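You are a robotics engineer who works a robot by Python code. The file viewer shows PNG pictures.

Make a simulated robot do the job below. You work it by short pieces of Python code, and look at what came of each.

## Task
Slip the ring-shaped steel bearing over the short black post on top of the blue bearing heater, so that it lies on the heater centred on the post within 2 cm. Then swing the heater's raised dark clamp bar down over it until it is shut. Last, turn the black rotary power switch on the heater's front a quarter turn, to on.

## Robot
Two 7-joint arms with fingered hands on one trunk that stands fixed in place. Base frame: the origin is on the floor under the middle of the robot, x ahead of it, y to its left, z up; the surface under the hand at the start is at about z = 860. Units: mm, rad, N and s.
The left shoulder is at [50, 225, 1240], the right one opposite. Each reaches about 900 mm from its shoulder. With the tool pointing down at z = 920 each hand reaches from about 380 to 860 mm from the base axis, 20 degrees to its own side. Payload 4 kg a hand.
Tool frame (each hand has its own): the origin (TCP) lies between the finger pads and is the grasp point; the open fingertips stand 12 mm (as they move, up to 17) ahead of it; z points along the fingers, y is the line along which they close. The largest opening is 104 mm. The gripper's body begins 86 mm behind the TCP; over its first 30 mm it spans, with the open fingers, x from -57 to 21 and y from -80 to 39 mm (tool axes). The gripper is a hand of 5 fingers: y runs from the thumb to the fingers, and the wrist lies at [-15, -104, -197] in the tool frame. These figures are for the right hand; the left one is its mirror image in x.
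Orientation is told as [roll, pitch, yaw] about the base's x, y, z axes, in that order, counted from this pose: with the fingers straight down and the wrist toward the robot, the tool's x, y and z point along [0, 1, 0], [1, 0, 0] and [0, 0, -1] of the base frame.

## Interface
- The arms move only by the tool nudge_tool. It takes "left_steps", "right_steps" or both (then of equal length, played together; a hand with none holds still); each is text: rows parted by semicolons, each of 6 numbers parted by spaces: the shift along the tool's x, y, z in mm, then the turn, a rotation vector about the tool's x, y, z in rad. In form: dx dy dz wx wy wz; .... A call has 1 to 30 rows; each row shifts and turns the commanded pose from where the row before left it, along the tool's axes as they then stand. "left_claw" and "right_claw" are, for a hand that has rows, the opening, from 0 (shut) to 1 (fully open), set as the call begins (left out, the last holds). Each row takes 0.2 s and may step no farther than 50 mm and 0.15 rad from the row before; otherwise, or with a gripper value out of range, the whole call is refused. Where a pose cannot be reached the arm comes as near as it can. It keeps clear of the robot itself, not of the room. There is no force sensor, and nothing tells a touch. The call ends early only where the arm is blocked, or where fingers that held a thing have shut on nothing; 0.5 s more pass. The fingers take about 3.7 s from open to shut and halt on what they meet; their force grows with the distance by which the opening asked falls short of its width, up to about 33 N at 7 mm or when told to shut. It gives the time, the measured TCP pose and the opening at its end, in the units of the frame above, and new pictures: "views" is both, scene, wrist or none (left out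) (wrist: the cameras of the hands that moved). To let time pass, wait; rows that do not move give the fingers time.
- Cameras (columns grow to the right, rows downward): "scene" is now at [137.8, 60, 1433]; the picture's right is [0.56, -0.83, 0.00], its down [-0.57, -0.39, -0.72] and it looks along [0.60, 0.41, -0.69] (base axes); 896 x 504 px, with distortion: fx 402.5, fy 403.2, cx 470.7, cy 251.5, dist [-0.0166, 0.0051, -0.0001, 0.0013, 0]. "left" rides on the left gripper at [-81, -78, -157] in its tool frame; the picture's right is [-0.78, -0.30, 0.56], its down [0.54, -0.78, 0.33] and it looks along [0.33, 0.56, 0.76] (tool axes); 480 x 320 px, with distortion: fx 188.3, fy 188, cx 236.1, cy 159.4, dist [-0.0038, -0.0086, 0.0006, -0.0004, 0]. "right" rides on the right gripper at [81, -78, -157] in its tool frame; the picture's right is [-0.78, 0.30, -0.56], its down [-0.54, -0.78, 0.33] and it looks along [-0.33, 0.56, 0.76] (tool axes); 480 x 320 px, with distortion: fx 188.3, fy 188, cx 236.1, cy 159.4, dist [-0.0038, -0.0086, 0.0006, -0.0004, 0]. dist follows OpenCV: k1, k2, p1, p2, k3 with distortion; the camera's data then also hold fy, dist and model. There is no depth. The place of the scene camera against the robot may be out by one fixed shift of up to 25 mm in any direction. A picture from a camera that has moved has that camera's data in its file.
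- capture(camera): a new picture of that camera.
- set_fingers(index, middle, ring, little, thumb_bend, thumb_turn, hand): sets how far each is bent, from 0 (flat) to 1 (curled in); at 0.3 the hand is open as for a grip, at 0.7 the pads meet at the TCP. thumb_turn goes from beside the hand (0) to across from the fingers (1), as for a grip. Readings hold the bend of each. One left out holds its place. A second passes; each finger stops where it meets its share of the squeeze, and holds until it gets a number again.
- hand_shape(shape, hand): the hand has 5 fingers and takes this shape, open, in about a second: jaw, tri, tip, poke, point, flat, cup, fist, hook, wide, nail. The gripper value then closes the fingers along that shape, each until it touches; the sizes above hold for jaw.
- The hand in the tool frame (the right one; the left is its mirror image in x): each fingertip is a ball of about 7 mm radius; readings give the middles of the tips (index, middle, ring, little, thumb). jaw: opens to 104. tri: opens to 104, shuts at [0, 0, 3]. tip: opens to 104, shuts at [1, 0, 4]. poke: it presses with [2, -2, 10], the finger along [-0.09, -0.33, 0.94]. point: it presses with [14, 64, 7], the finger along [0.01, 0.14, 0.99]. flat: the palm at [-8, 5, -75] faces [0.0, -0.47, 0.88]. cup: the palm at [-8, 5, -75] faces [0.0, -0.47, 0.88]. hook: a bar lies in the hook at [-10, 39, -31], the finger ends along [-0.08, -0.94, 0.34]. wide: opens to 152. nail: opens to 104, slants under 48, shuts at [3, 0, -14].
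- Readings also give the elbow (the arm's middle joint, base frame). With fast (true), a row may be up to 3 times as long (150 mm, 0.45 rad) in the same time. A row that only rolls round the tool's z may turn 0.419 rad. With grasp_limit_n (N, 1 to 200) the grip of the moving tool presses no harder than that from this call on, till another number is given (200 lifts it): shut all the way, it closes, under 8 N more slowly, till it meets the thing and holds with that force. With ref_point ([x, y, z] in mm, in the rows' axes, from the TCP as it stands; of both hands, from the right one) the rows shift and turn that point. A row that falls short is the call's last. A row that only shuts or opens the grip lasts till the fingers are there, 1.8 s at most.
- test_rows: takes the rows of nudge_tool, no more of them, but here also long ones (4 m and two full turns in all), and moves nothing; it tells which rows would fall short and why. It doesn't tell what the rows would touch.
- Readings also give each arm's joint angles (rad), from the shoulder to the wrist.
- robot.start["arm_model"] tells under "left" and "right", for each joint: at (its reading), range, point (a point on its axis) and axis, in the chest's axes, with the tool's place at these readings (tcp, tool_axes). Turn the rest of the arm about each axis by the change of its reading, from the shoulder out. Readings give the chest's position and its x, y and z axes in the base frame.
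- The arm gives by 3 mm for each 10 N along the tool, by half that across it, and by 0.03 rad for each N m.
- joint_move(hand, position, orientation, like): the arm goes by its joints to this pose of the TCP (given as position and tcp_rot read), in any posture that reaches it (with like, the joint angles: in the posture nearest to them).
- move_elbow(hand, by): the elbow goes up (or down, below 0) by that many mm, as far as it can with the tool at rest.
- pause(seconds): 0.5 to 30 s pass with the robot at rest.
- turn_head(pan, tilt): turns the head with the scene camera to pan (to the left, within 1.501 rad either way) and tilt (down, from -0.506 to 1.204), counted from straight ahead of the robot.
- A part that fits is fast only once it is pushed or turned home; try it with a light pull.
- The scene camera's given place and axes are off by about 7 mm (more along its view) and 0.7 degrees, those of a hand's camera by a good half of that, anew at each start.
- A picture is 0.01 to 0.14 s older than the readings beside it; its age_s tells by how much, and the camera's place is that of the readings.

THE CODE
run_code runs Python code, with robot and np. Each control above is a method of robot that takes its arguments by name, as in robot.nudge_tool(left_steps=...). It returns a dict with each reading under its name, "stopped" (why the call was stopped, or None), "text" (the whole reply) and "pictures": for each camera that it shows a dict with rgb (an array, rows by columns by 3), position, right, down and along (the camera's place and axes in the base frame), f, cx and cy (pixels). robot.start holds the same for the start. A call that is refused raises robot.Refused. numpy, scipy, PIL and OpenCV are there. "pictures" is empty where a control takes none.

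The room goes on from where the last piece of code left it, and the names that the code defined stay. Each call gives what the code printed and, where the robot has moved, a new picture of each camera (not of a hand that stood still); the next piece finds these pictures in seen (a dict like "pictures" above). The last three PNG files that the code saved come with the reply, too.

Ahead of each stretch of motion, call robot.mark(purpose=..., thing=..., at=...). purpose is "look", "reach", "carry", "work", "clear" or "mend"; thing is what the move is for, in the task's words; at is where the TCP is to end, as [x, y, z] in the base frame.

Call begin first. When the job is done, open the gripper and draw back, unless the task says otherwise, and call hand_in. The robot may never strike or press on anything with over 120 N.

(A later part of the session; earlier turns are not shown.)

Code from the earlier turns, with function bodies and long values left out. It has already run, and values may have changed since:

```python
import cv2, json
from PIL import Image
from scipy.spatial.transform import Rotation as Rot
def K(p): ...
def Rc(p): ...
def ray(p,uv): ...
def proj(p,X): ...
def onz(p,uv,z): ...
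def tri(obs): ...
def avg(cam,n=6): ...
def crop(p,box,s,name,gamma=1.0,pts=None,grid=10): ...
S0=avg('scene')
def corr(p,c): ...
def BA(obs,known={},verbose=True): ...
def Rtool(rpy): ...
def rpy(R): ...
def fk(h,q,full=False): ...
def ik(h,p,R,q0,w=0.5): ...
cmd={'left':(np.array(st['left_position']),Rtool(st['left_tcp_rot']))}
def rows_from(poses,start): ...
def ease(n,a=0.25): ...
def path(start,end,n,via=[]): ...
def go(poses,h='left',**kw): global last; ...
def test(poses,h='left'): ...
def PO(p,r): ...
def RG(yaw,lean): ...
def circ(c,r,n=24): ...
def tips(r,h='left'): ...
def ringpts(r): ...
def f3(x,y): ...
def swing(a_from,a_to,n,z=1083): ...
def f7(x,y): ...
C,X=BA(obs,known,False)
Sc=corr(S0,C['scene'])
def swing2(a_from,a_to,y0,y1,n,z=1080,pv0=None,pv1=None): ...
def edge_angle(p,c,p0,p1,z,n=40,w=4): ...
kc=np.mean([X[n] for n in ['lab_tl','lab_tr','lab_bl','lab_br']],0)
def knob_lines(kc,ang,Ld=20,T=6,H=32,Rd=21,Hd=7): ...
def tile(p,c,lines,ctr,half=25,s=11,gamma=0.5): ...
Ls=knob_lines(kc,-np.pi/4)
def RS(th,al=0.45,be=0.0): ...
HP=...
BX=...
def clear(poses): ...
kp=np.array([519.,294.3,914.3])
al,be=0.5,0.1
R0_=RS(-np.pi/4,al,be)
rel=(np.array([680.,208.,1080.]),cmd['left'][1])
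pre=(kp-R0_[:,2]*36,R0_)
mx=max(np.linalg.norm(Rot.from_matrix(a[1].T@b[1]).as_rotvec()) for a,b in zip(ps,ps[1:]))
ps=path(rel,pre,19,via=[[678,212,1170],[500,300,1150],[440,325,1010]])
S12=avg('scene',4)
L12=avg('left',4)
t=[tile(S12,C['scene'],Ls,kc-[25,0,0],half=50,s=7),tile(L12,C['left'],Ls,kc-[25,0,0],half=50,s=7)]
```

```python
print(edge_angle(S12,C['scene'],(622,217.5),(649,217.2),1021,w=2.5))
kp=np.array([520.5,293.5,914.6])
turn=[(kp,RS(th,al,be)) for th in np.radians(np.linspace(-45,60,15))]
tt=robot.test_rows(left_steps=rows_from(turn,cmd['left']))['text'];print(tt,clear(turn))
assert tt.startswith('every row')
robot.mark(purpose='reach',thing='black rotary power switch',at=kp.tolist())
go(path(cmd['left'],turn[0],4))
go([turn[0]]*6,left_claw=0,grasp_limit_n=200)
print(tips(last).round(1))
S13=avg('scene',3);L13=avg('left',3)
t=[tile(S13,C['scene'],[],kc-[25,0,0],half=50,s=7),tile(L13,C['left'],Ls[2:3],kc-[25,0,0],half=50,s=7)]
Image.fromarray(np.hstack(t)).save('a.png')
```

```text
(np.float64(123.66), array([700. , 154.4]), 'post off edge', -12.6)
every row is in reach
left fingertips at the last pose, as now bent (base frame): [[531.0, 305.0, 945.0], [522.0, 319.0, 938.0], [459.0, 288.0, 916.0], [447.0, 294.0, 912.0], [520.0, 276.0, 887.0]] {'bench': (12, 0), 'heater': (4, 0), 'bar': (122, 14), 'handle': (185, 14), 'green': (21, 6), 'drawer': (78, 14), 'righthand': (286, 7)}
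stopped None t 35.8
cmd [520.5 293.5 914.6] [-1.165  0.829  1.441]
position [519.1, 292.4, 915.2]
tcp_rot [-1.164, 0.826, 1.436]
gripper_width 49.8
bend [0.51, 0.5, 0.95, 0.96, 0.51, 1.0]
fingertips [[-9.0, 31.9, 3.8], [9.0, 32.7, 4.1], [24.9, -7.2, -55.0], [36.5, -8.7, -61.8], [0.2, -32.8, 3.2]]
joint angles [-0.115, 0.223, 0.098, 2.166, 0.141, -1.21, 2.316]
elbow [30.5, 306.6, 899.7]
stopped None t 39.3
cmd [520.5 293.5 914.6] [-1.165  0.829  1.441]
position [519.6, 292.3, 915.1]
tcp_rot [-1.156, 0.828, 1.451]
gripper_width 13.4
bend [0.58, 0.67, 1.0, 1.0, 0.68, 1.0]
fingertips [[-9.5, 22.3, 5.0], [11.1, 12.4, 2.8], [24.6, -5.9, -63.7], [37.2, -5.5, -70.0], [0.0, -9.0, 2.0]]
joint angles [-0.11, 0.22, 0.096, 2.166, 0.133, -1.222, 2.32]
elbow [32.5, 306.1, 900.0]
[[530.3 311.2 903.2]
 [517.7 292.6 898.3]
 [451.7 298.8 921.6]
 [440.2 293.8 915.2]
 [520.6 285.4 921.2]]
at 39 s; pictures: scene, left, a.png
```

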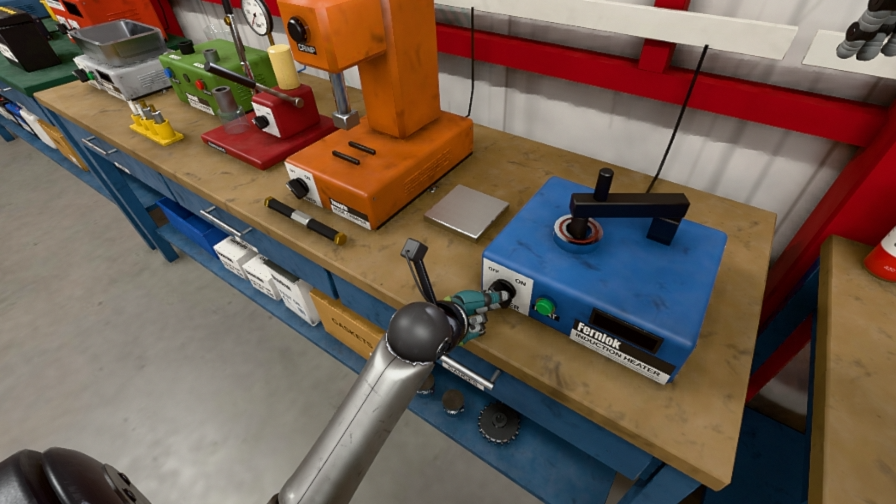

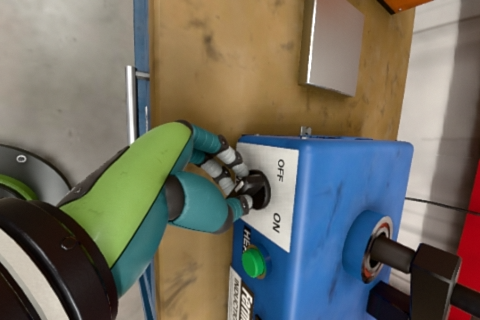

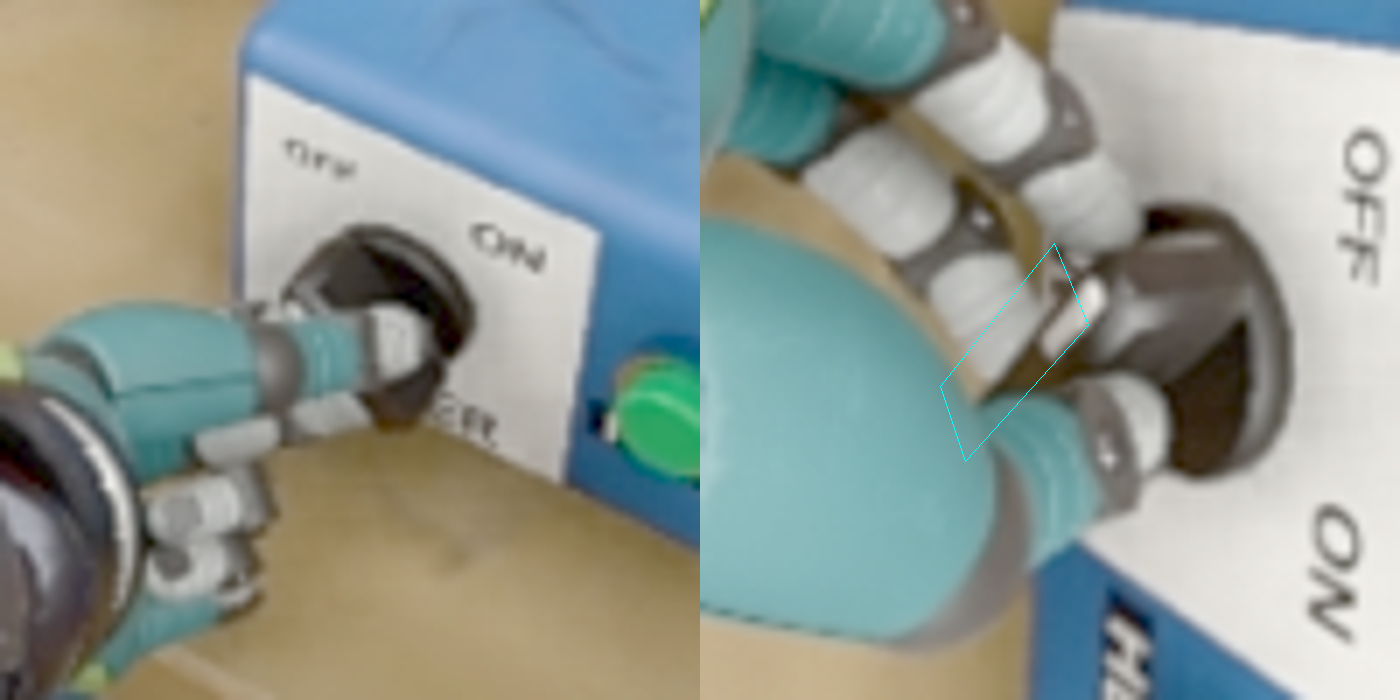

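```python
kp=np.array([517.3,294.3,914.8])
robot.mark(purpose='reach',thing='black rotary power switch',at=kp.tolist())
go([(kp,R0_)]*3)
print(tips(last).round(1))
S14=avg('scene',3);L14=avg('left',3)
t=[tile(S14,C['scene'],[],kc-[25,0,0],half=50,s=7),tile(L14,C['left'],Ls[2:3],kc-[25,0,0],half=50,s=7)]
Image.fromarray(np.hstack(t)).save('a.png')
```

```text
stopped None t 40.0
cmd [517.3 294.3 914.8] [-1.165  0.829  1.441]
position [519.4, 292.5, 915.3]
tcp_rot [-1.16, 0.825, 1.442]
gripper_width 13.3
bend [0.58, 0.67, 1.0, 1.0, 0.68, 1.0]
fingertips [[-7.9, 23.2, 3.4], [11.1, 12.4, 2.8], [25.2, -4.2, -65.8], [36.4, -5.0, -70.1], [0.0, -9.0, 2.0]]
joint angles [-0.113, 0.222, 0.098, 2.168, 0.138, -1.215, 2.316]
elbow [30.9, 305.2, 897.0]
[[528.2 311.6 902.3]
 [517.6 292.9 898.5]
 [449.5 301.  920.5]
 [440.3 295.3 915.3]
 [520.4 285.6 921.4]]
at 40 s; pictures: scene, a.png
```

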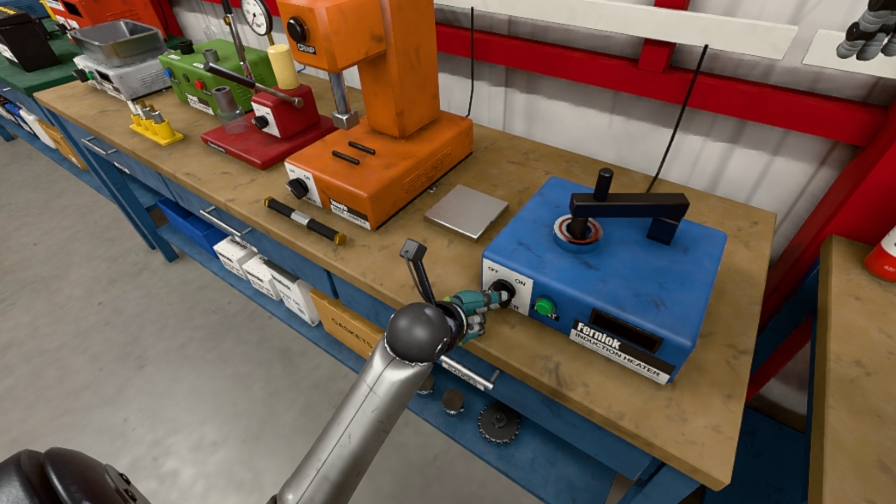

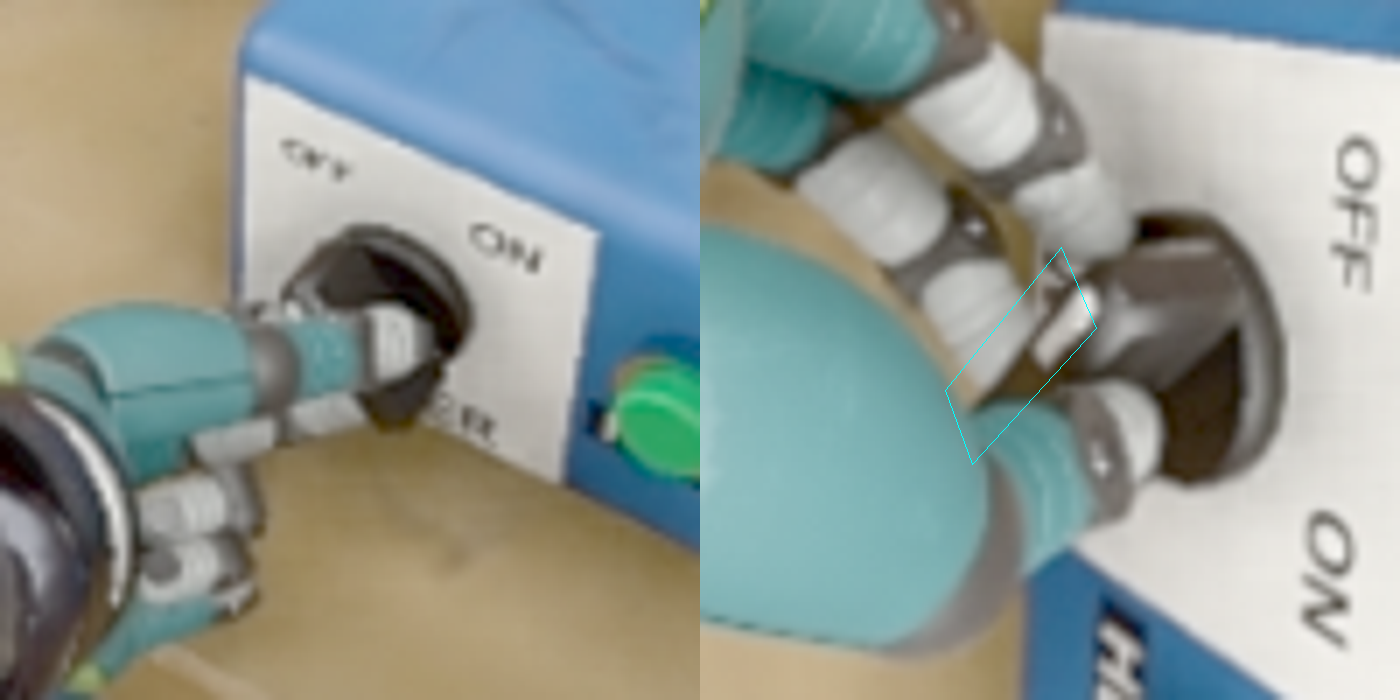

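```python
kp=np.array([518.,293.8,914.8])
robot.mark(purpose='work',thing='black rotary power switch',at=kp.tolist())
ths=-np.pi/4+ease(15,0.2)*np.pi/2
go([(kp,RS(th,al,be)) for th in ths])
print(tips(last).round(1),Rot.from_matrix(Rtool(last['left_tcp_rot'])@cmd['left'][1].T).as_rotvec())
S15=avg('scene',3);L15=avg('left',3)
Lon=knob_lines(kc,np.pi/4)
t=[tile(S15,C['scene'],Lon[2:],kc-[25,0,0],half=50,s=7),tile(L15,C['left'],Lon[2:],kc-[25,0,0],half=50,s=7)]
Image.fromarray(np.hstack(t)).save('a.png')
```

```text
stopped None t 43.4
cmd [518.  293.8 914.8] [-0.989 -0.734  1.453]
position [519.4, 291.8, 913.9]
tcp_rot [-0.991, -0.73, 1.455]
gripper_width 13.2
bend [0.58, 0.69, 1.0, 1.0, 0.68, 1.0]
fingertips [[-7.4, 23.7, 4.3], [12.8, 9.8, 1.9], [25.2, -4.2, -65.8], [36.4, -5.0, -70.1], [0.0, -9.0, 2.0]]
joint angles [-0.087, 0.314, -0.435, 1.885, -1.372, -1.213, 2.175]
elbow [38.9, 324.8, 906.4]
[[528.7 305.9 932.6]
 [515.8 307.5 911.7]
 [449.5 286.7 922.3]
 [440.3 291.9 916.5]
 [520.4 285.7 907.1]] [-0.00396815 -0.00081919  0.00131138]
at 44 s; pictures: scene, left, a.png
```

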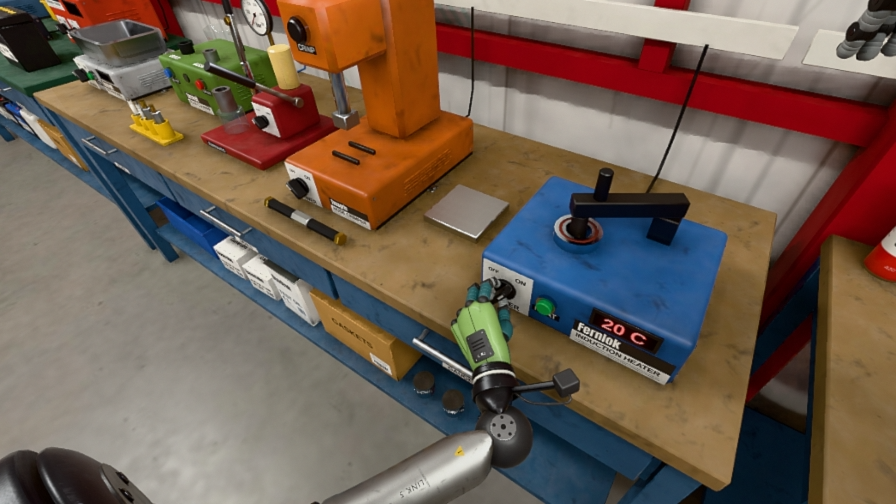

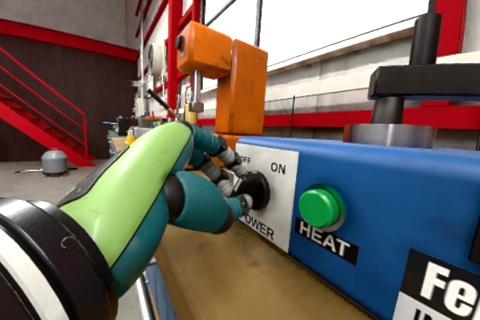

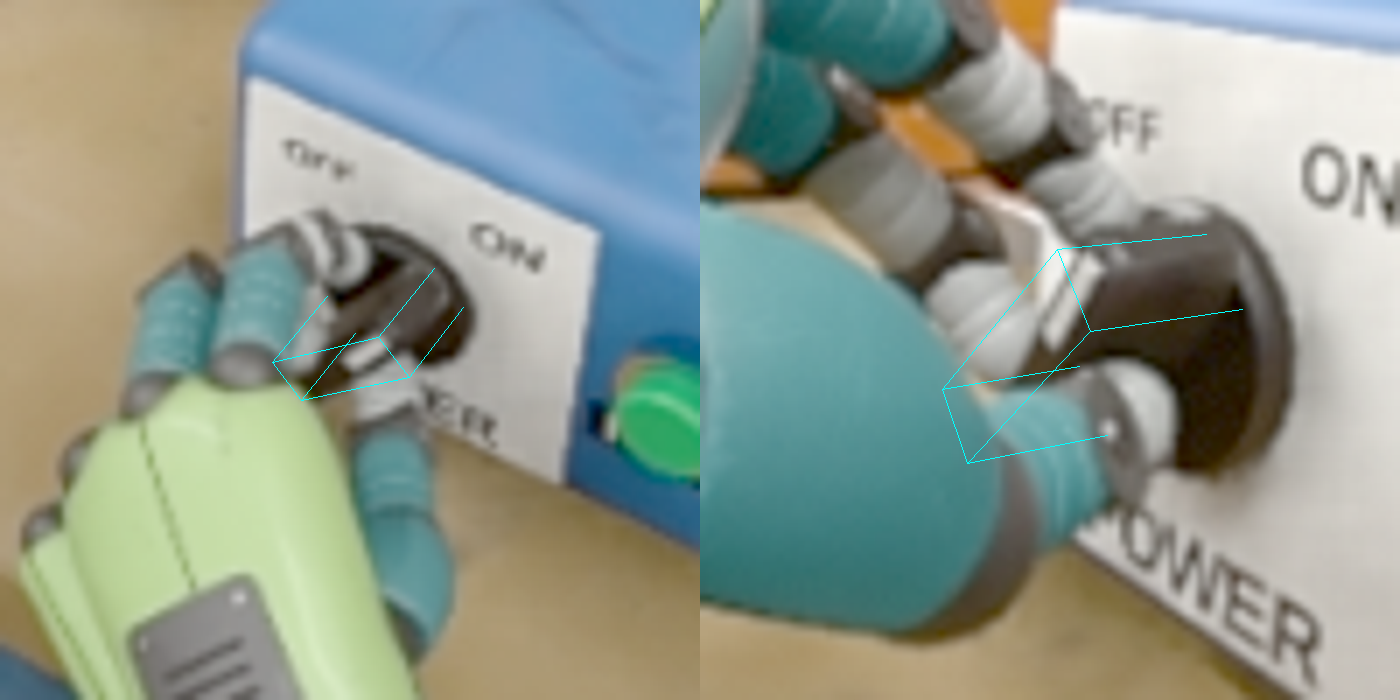

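```python
def rect(p,c,x=511.,half=30,s=8,gamma=0.6):
    pc=corr(p,c);g=np.arange(-half,half,1/s);Y,Z=np.meshgrid(kc[1]-g,kc[2]-g)
    uv=proj(pc,np.c_[np.full(Y.size,x),Y.ravel(),Z.ravel()]).astype(np.float32).reshape(len(g),len(g),2)
    a=cv2.remap(((p['rgb']/255.)**gamma*255).astype(np.uint8),uv[...,0],uv[...,1],cv2.INTER_CUBIC)
    n=len(g);cv2.line(a,(0,0),(n,n),(0,255,255),1);cv2.line(a,(0,n),(n,0),(0,255,255),1);return a
Image.fromarray(np.vstack([np.hstack([rect(L12,C['left']),rect(L14,C['left']),rect(L15,C['left'])]),np.hstack([rect(S0,C['scene']),rect(S14,C['scene']),rect(S15,C['scene'])])])).save('a.png')
```

```text
at 44 s; pictures: a.png
```

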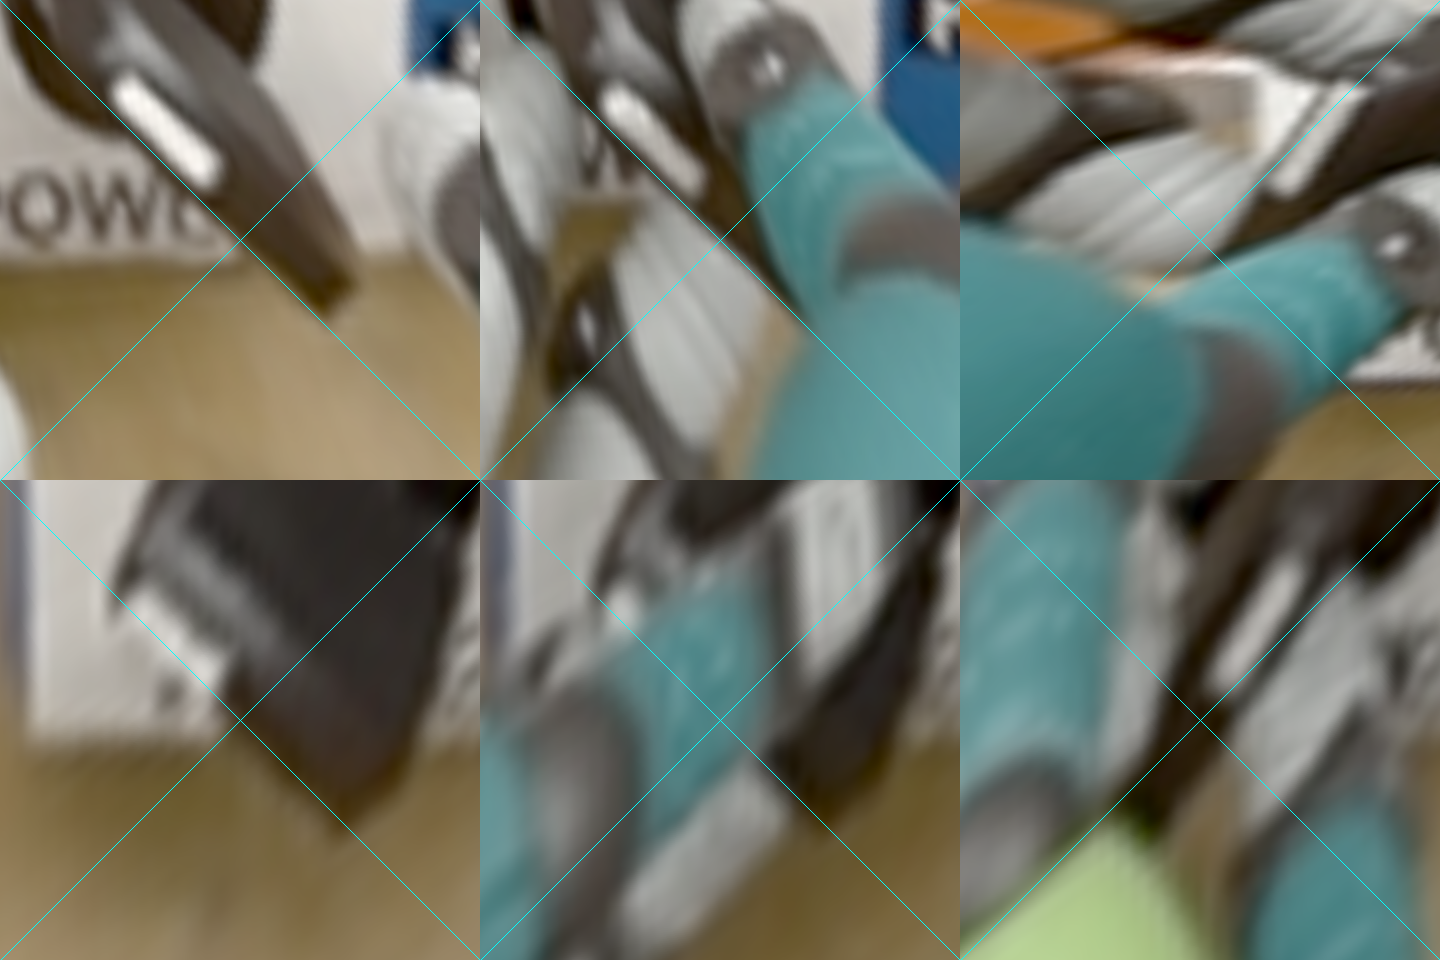

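```python
ths=np.pi/4+ease(5,0.3)*np.radians(15)
ps=[(kp,RS(th,al,be)) for th in ths];print(clear(ps))
go(ps)
print(tips(last).round(1),Rot.from_matrix(Rtool(last['left_tcp_rot'])@cmd['left'][1].T).as_rotvec())
S16=avg('scene',4);L16=avg('left',4)
Image.fromarray(np.hstack([rect(S15,C['scene'],513),rect(S16,C['scene'],513),rect(L16,C['left'],513)])).save('a.png')
```

```text
{'bench': (16, 4), 'heater': (7, 0), 'bar': (124, 4), 'handle': (187, 4), 'green': (33, 0), 'drawer': (80, 4), 'righthand': (330, 0)}
stopped None t 45.1
cmd [518.  293.8 914.8] [-0.933 -0.993  1.41 ]
position [519.0, 291.1, 915.3]
tcp_rot [-0.942, -0.988, 1.414]
gripper_width 10.7
bend [0.66, 0.69, 1.0, 1.0, 0.69, 1.0]
fingertips [[-7.9, 14.1, 2.0], [14.3, 8.9, 2.6], [25.2, -4.2, -65.8], [36.4, -5.0, -70.1], [0.8, -8.4, 1.2]]
joint angles [-0.073, 0.356, -0.49, 1.796, -1.56, -1.232, 2.15]
elbow [41.4, 337.9, 907.3]
[[525.7 293.5 929.9]
 [515.2 307.7 915.5]
 [449.  284.3 921.9]
 [439.9 290.9 917.6]
 [518.9 287.6 907.5]] [-0.00586863 -0.00387179 -0.00289591]
at 45 s; pictures: scene, left, a.png
```

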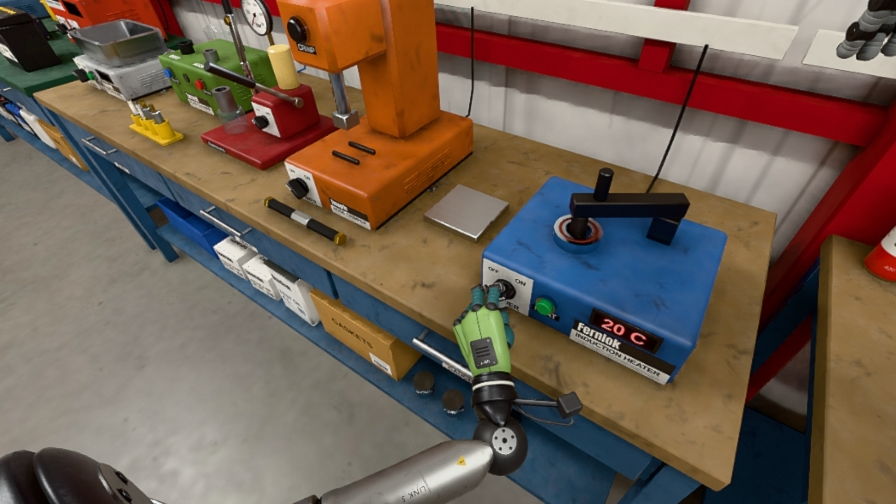

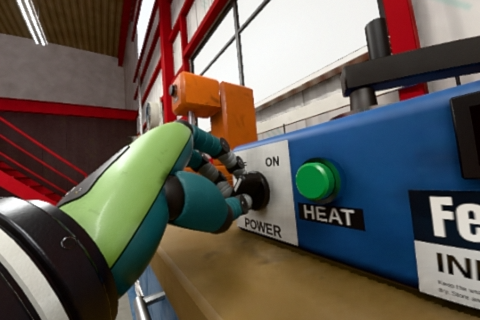

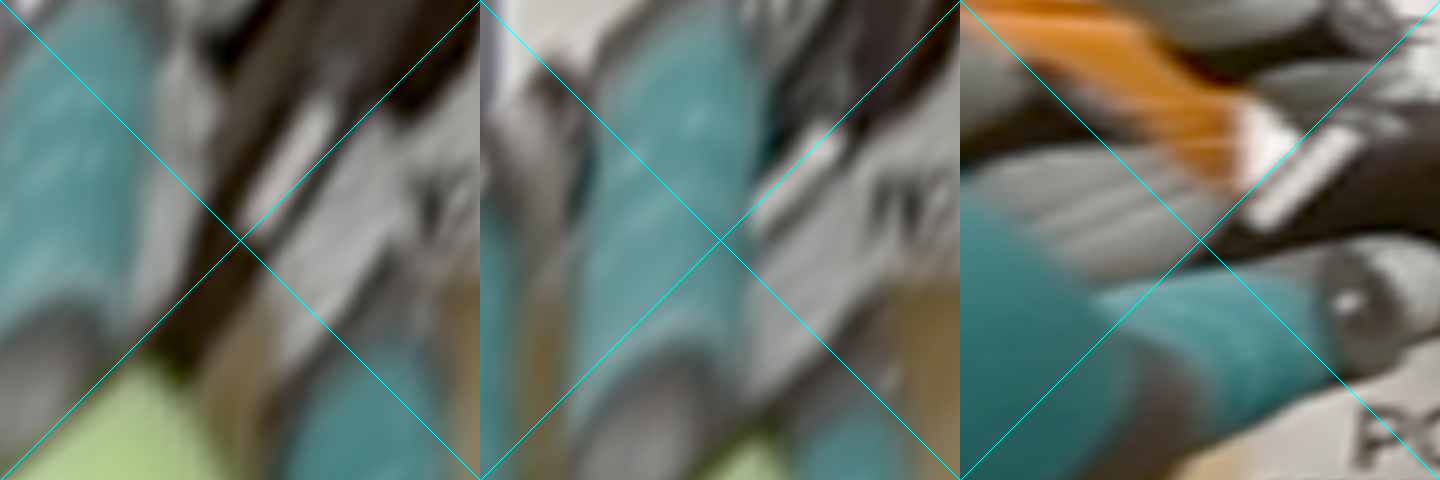

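```python
end=(np.array([425.,320.,985.]),RS(np.radians(30),al,be))
st0=cmd['left']
ps=path(st0,end,9,via=[st0[0]-st0[1][:,2]*60])
print(clear(ps));tt=robot.test_rows(left_steps=rows_from(ps,st0))['text'];print(tt)
assert tt.startswith('every row')
robot.mark(purpose='clear',thing='black rotary power switch',at=end[0].tolist())
go([st0]*4,left_claw=0.42)
if last['left_gripper_width']>32: go(ps,left_claw=0.8)
S17=avg('scene',5);L17=avg('left',5);R17=avg('right',5)
print(edge_angle(S17,C['scene'],(622,217.5),(649,217.2),1021,w=2.5))
Image.fromarray(np.hstack([rect(S0,C['scene'],513),rect(S17,C['scene'],513),rect(L17,C['left'],513)])).save('a.png')
crop(S17,(460,140,750,400),4,'b.png',0.7,grid=0)
crop(R17,(40,70,230,235),5,'c.png',0.7,grid=0)
print('ring centre',onz(Sc,(578,229),X['post'][2]-31),'post',X['post'])
```

```text
{'bench': (18, 0), 'heater': (10, 0), 'bar': (126, 0), 'handle': (189, 0), 'green': (37, 1), 'drawer': (84, 0), 'righthand': (292, 8)}
every row is in reach
left fingertips at the last pose, as now bent (base frame): [[431.0, 329.0, 997.0], [421.0, 334.0, 977.0], [354.0, 317.0, 995.0], [345.0, 321.0, 987.0], [425.0, 312.0, 980.0]]
stopped None t 47.1
cmd [518.  293.8 914.8] [-0.933 -0.993  1.41 ]
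position [516.3, 293.2, 916.7]
tcp_rot [-0.939, -0.991, 1.413]
gripper_width 44.0
bend [0.53, 0.53, 0.95, 0.97, 0.53, 1.0]
fingertips [[-9.0, 29.5, 3.2], [9.0, 28.8, 3.6], [25.4, -7.1, -54.7], [37.1, -7.5, -62.6], [0.2, -30.0, 2.9]]
joint angles [-0.077, 0.36, -0.487, 1.803, -1.56, -1.234, 2.145]
elbow [43.5, 337.9, 908.6]
stopped None t 49.3
cmd [425. 320. 985.] [-1.024 -0.474  1.472]
position [424.5, 320.7, 985.6]
tcp_rot [-1.025, -0.479, 1.47]
gripper_width 83.3
bend [0.38, 0.38, 0.95, 0.96, 0.39, 0.98]
fingertips [[-9.1, 49.1, 3.9], [9.1, 48.1, 4.0], [25.4, -7.1, -54.7], [35.6, -7.6, -62.6], [0.2, -49.2, 3.3]]
joint angles [-0.354, 0.41, -0.297, 2.382, -1.096, -1.288, 2.065]
elbow [-46.5, 359.6, 930.2]
(np.float64(123.6), array([700.1, 154.5]), 'post off edge', -12.4)
ring centre [663.93337132 230.1212122  986.28422949] post [ 663.68066093  231.64026183 1017.28422949]
at 49 s; pictures: scene, left, a.png, b.png, c.png
```

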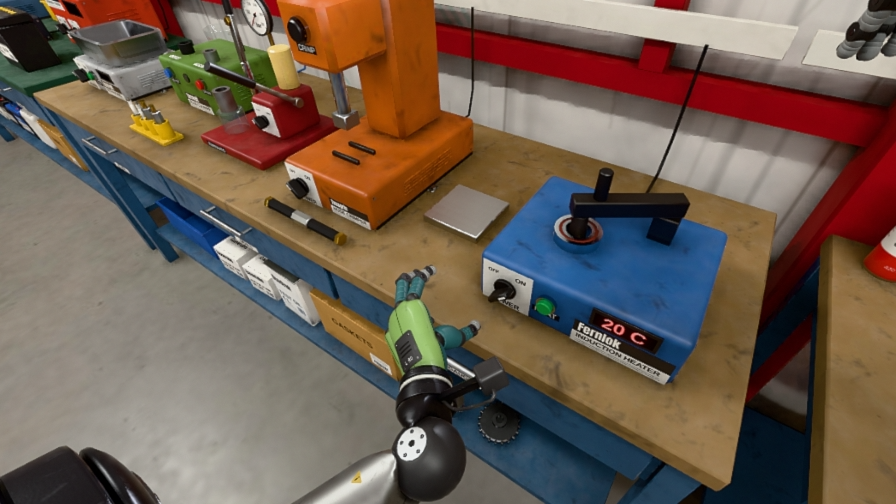

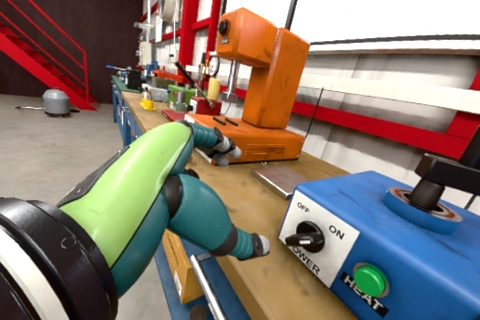

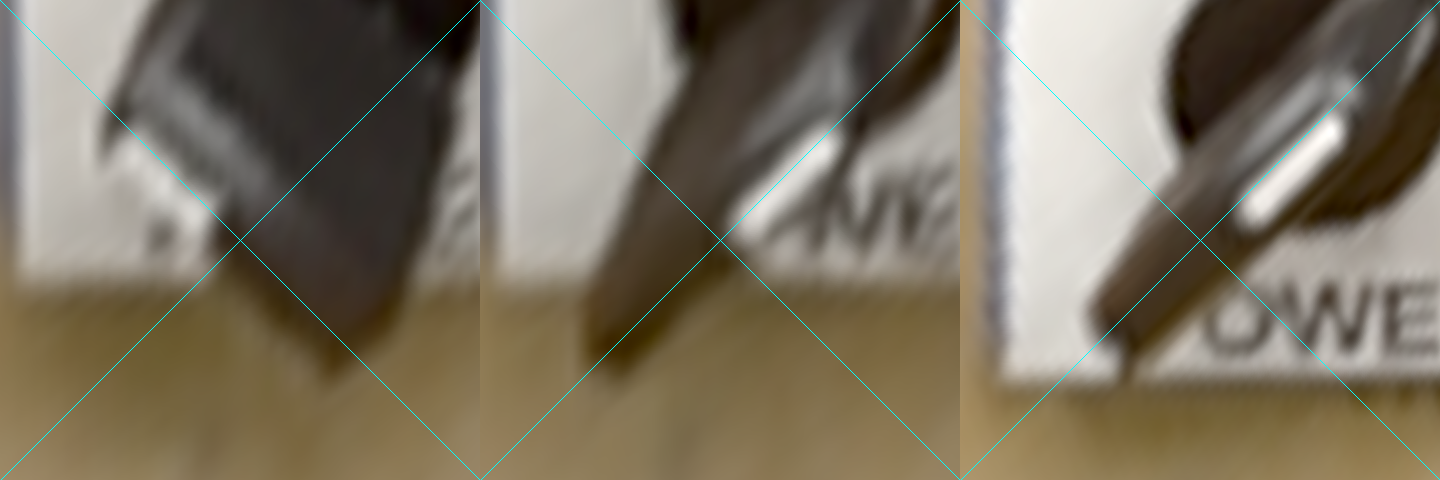

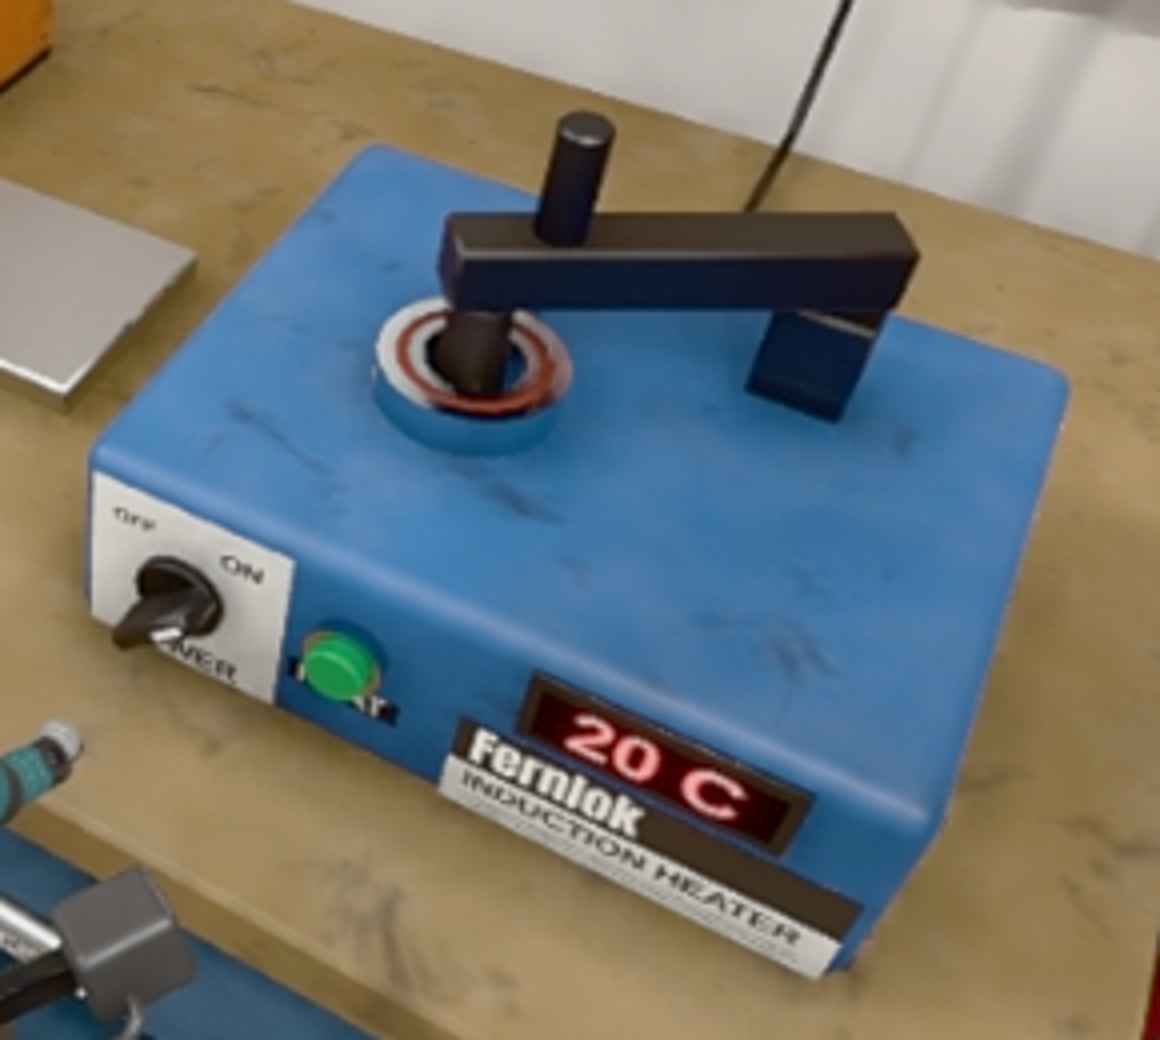

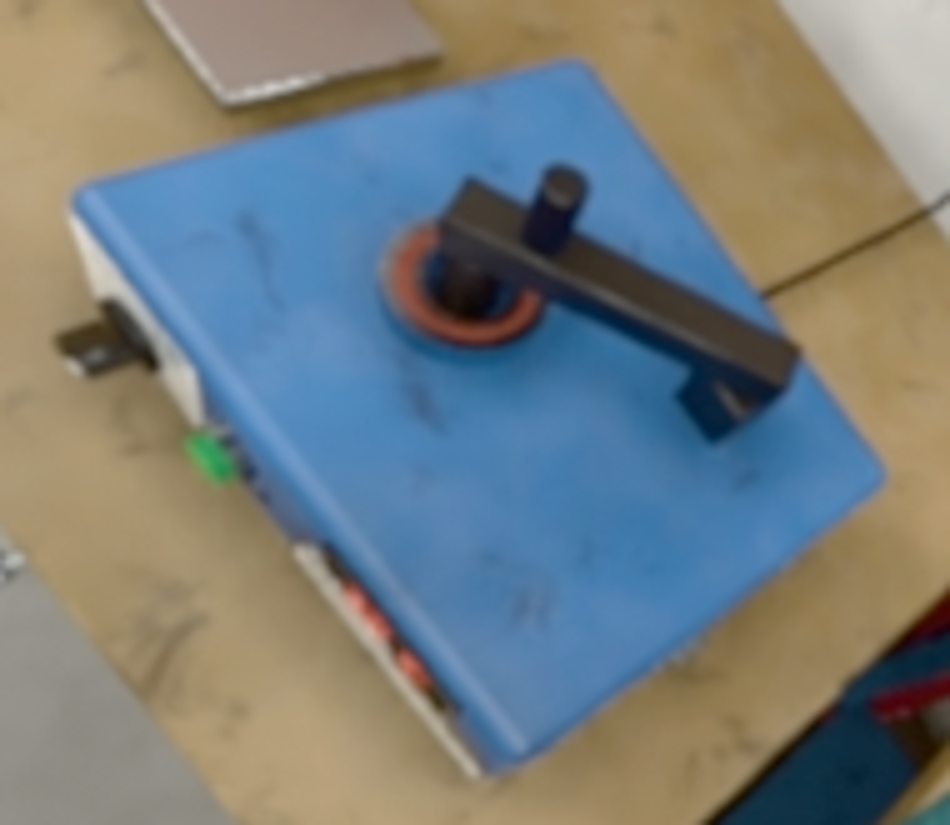

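Request:
hand_in()

```text
Handed in.
```

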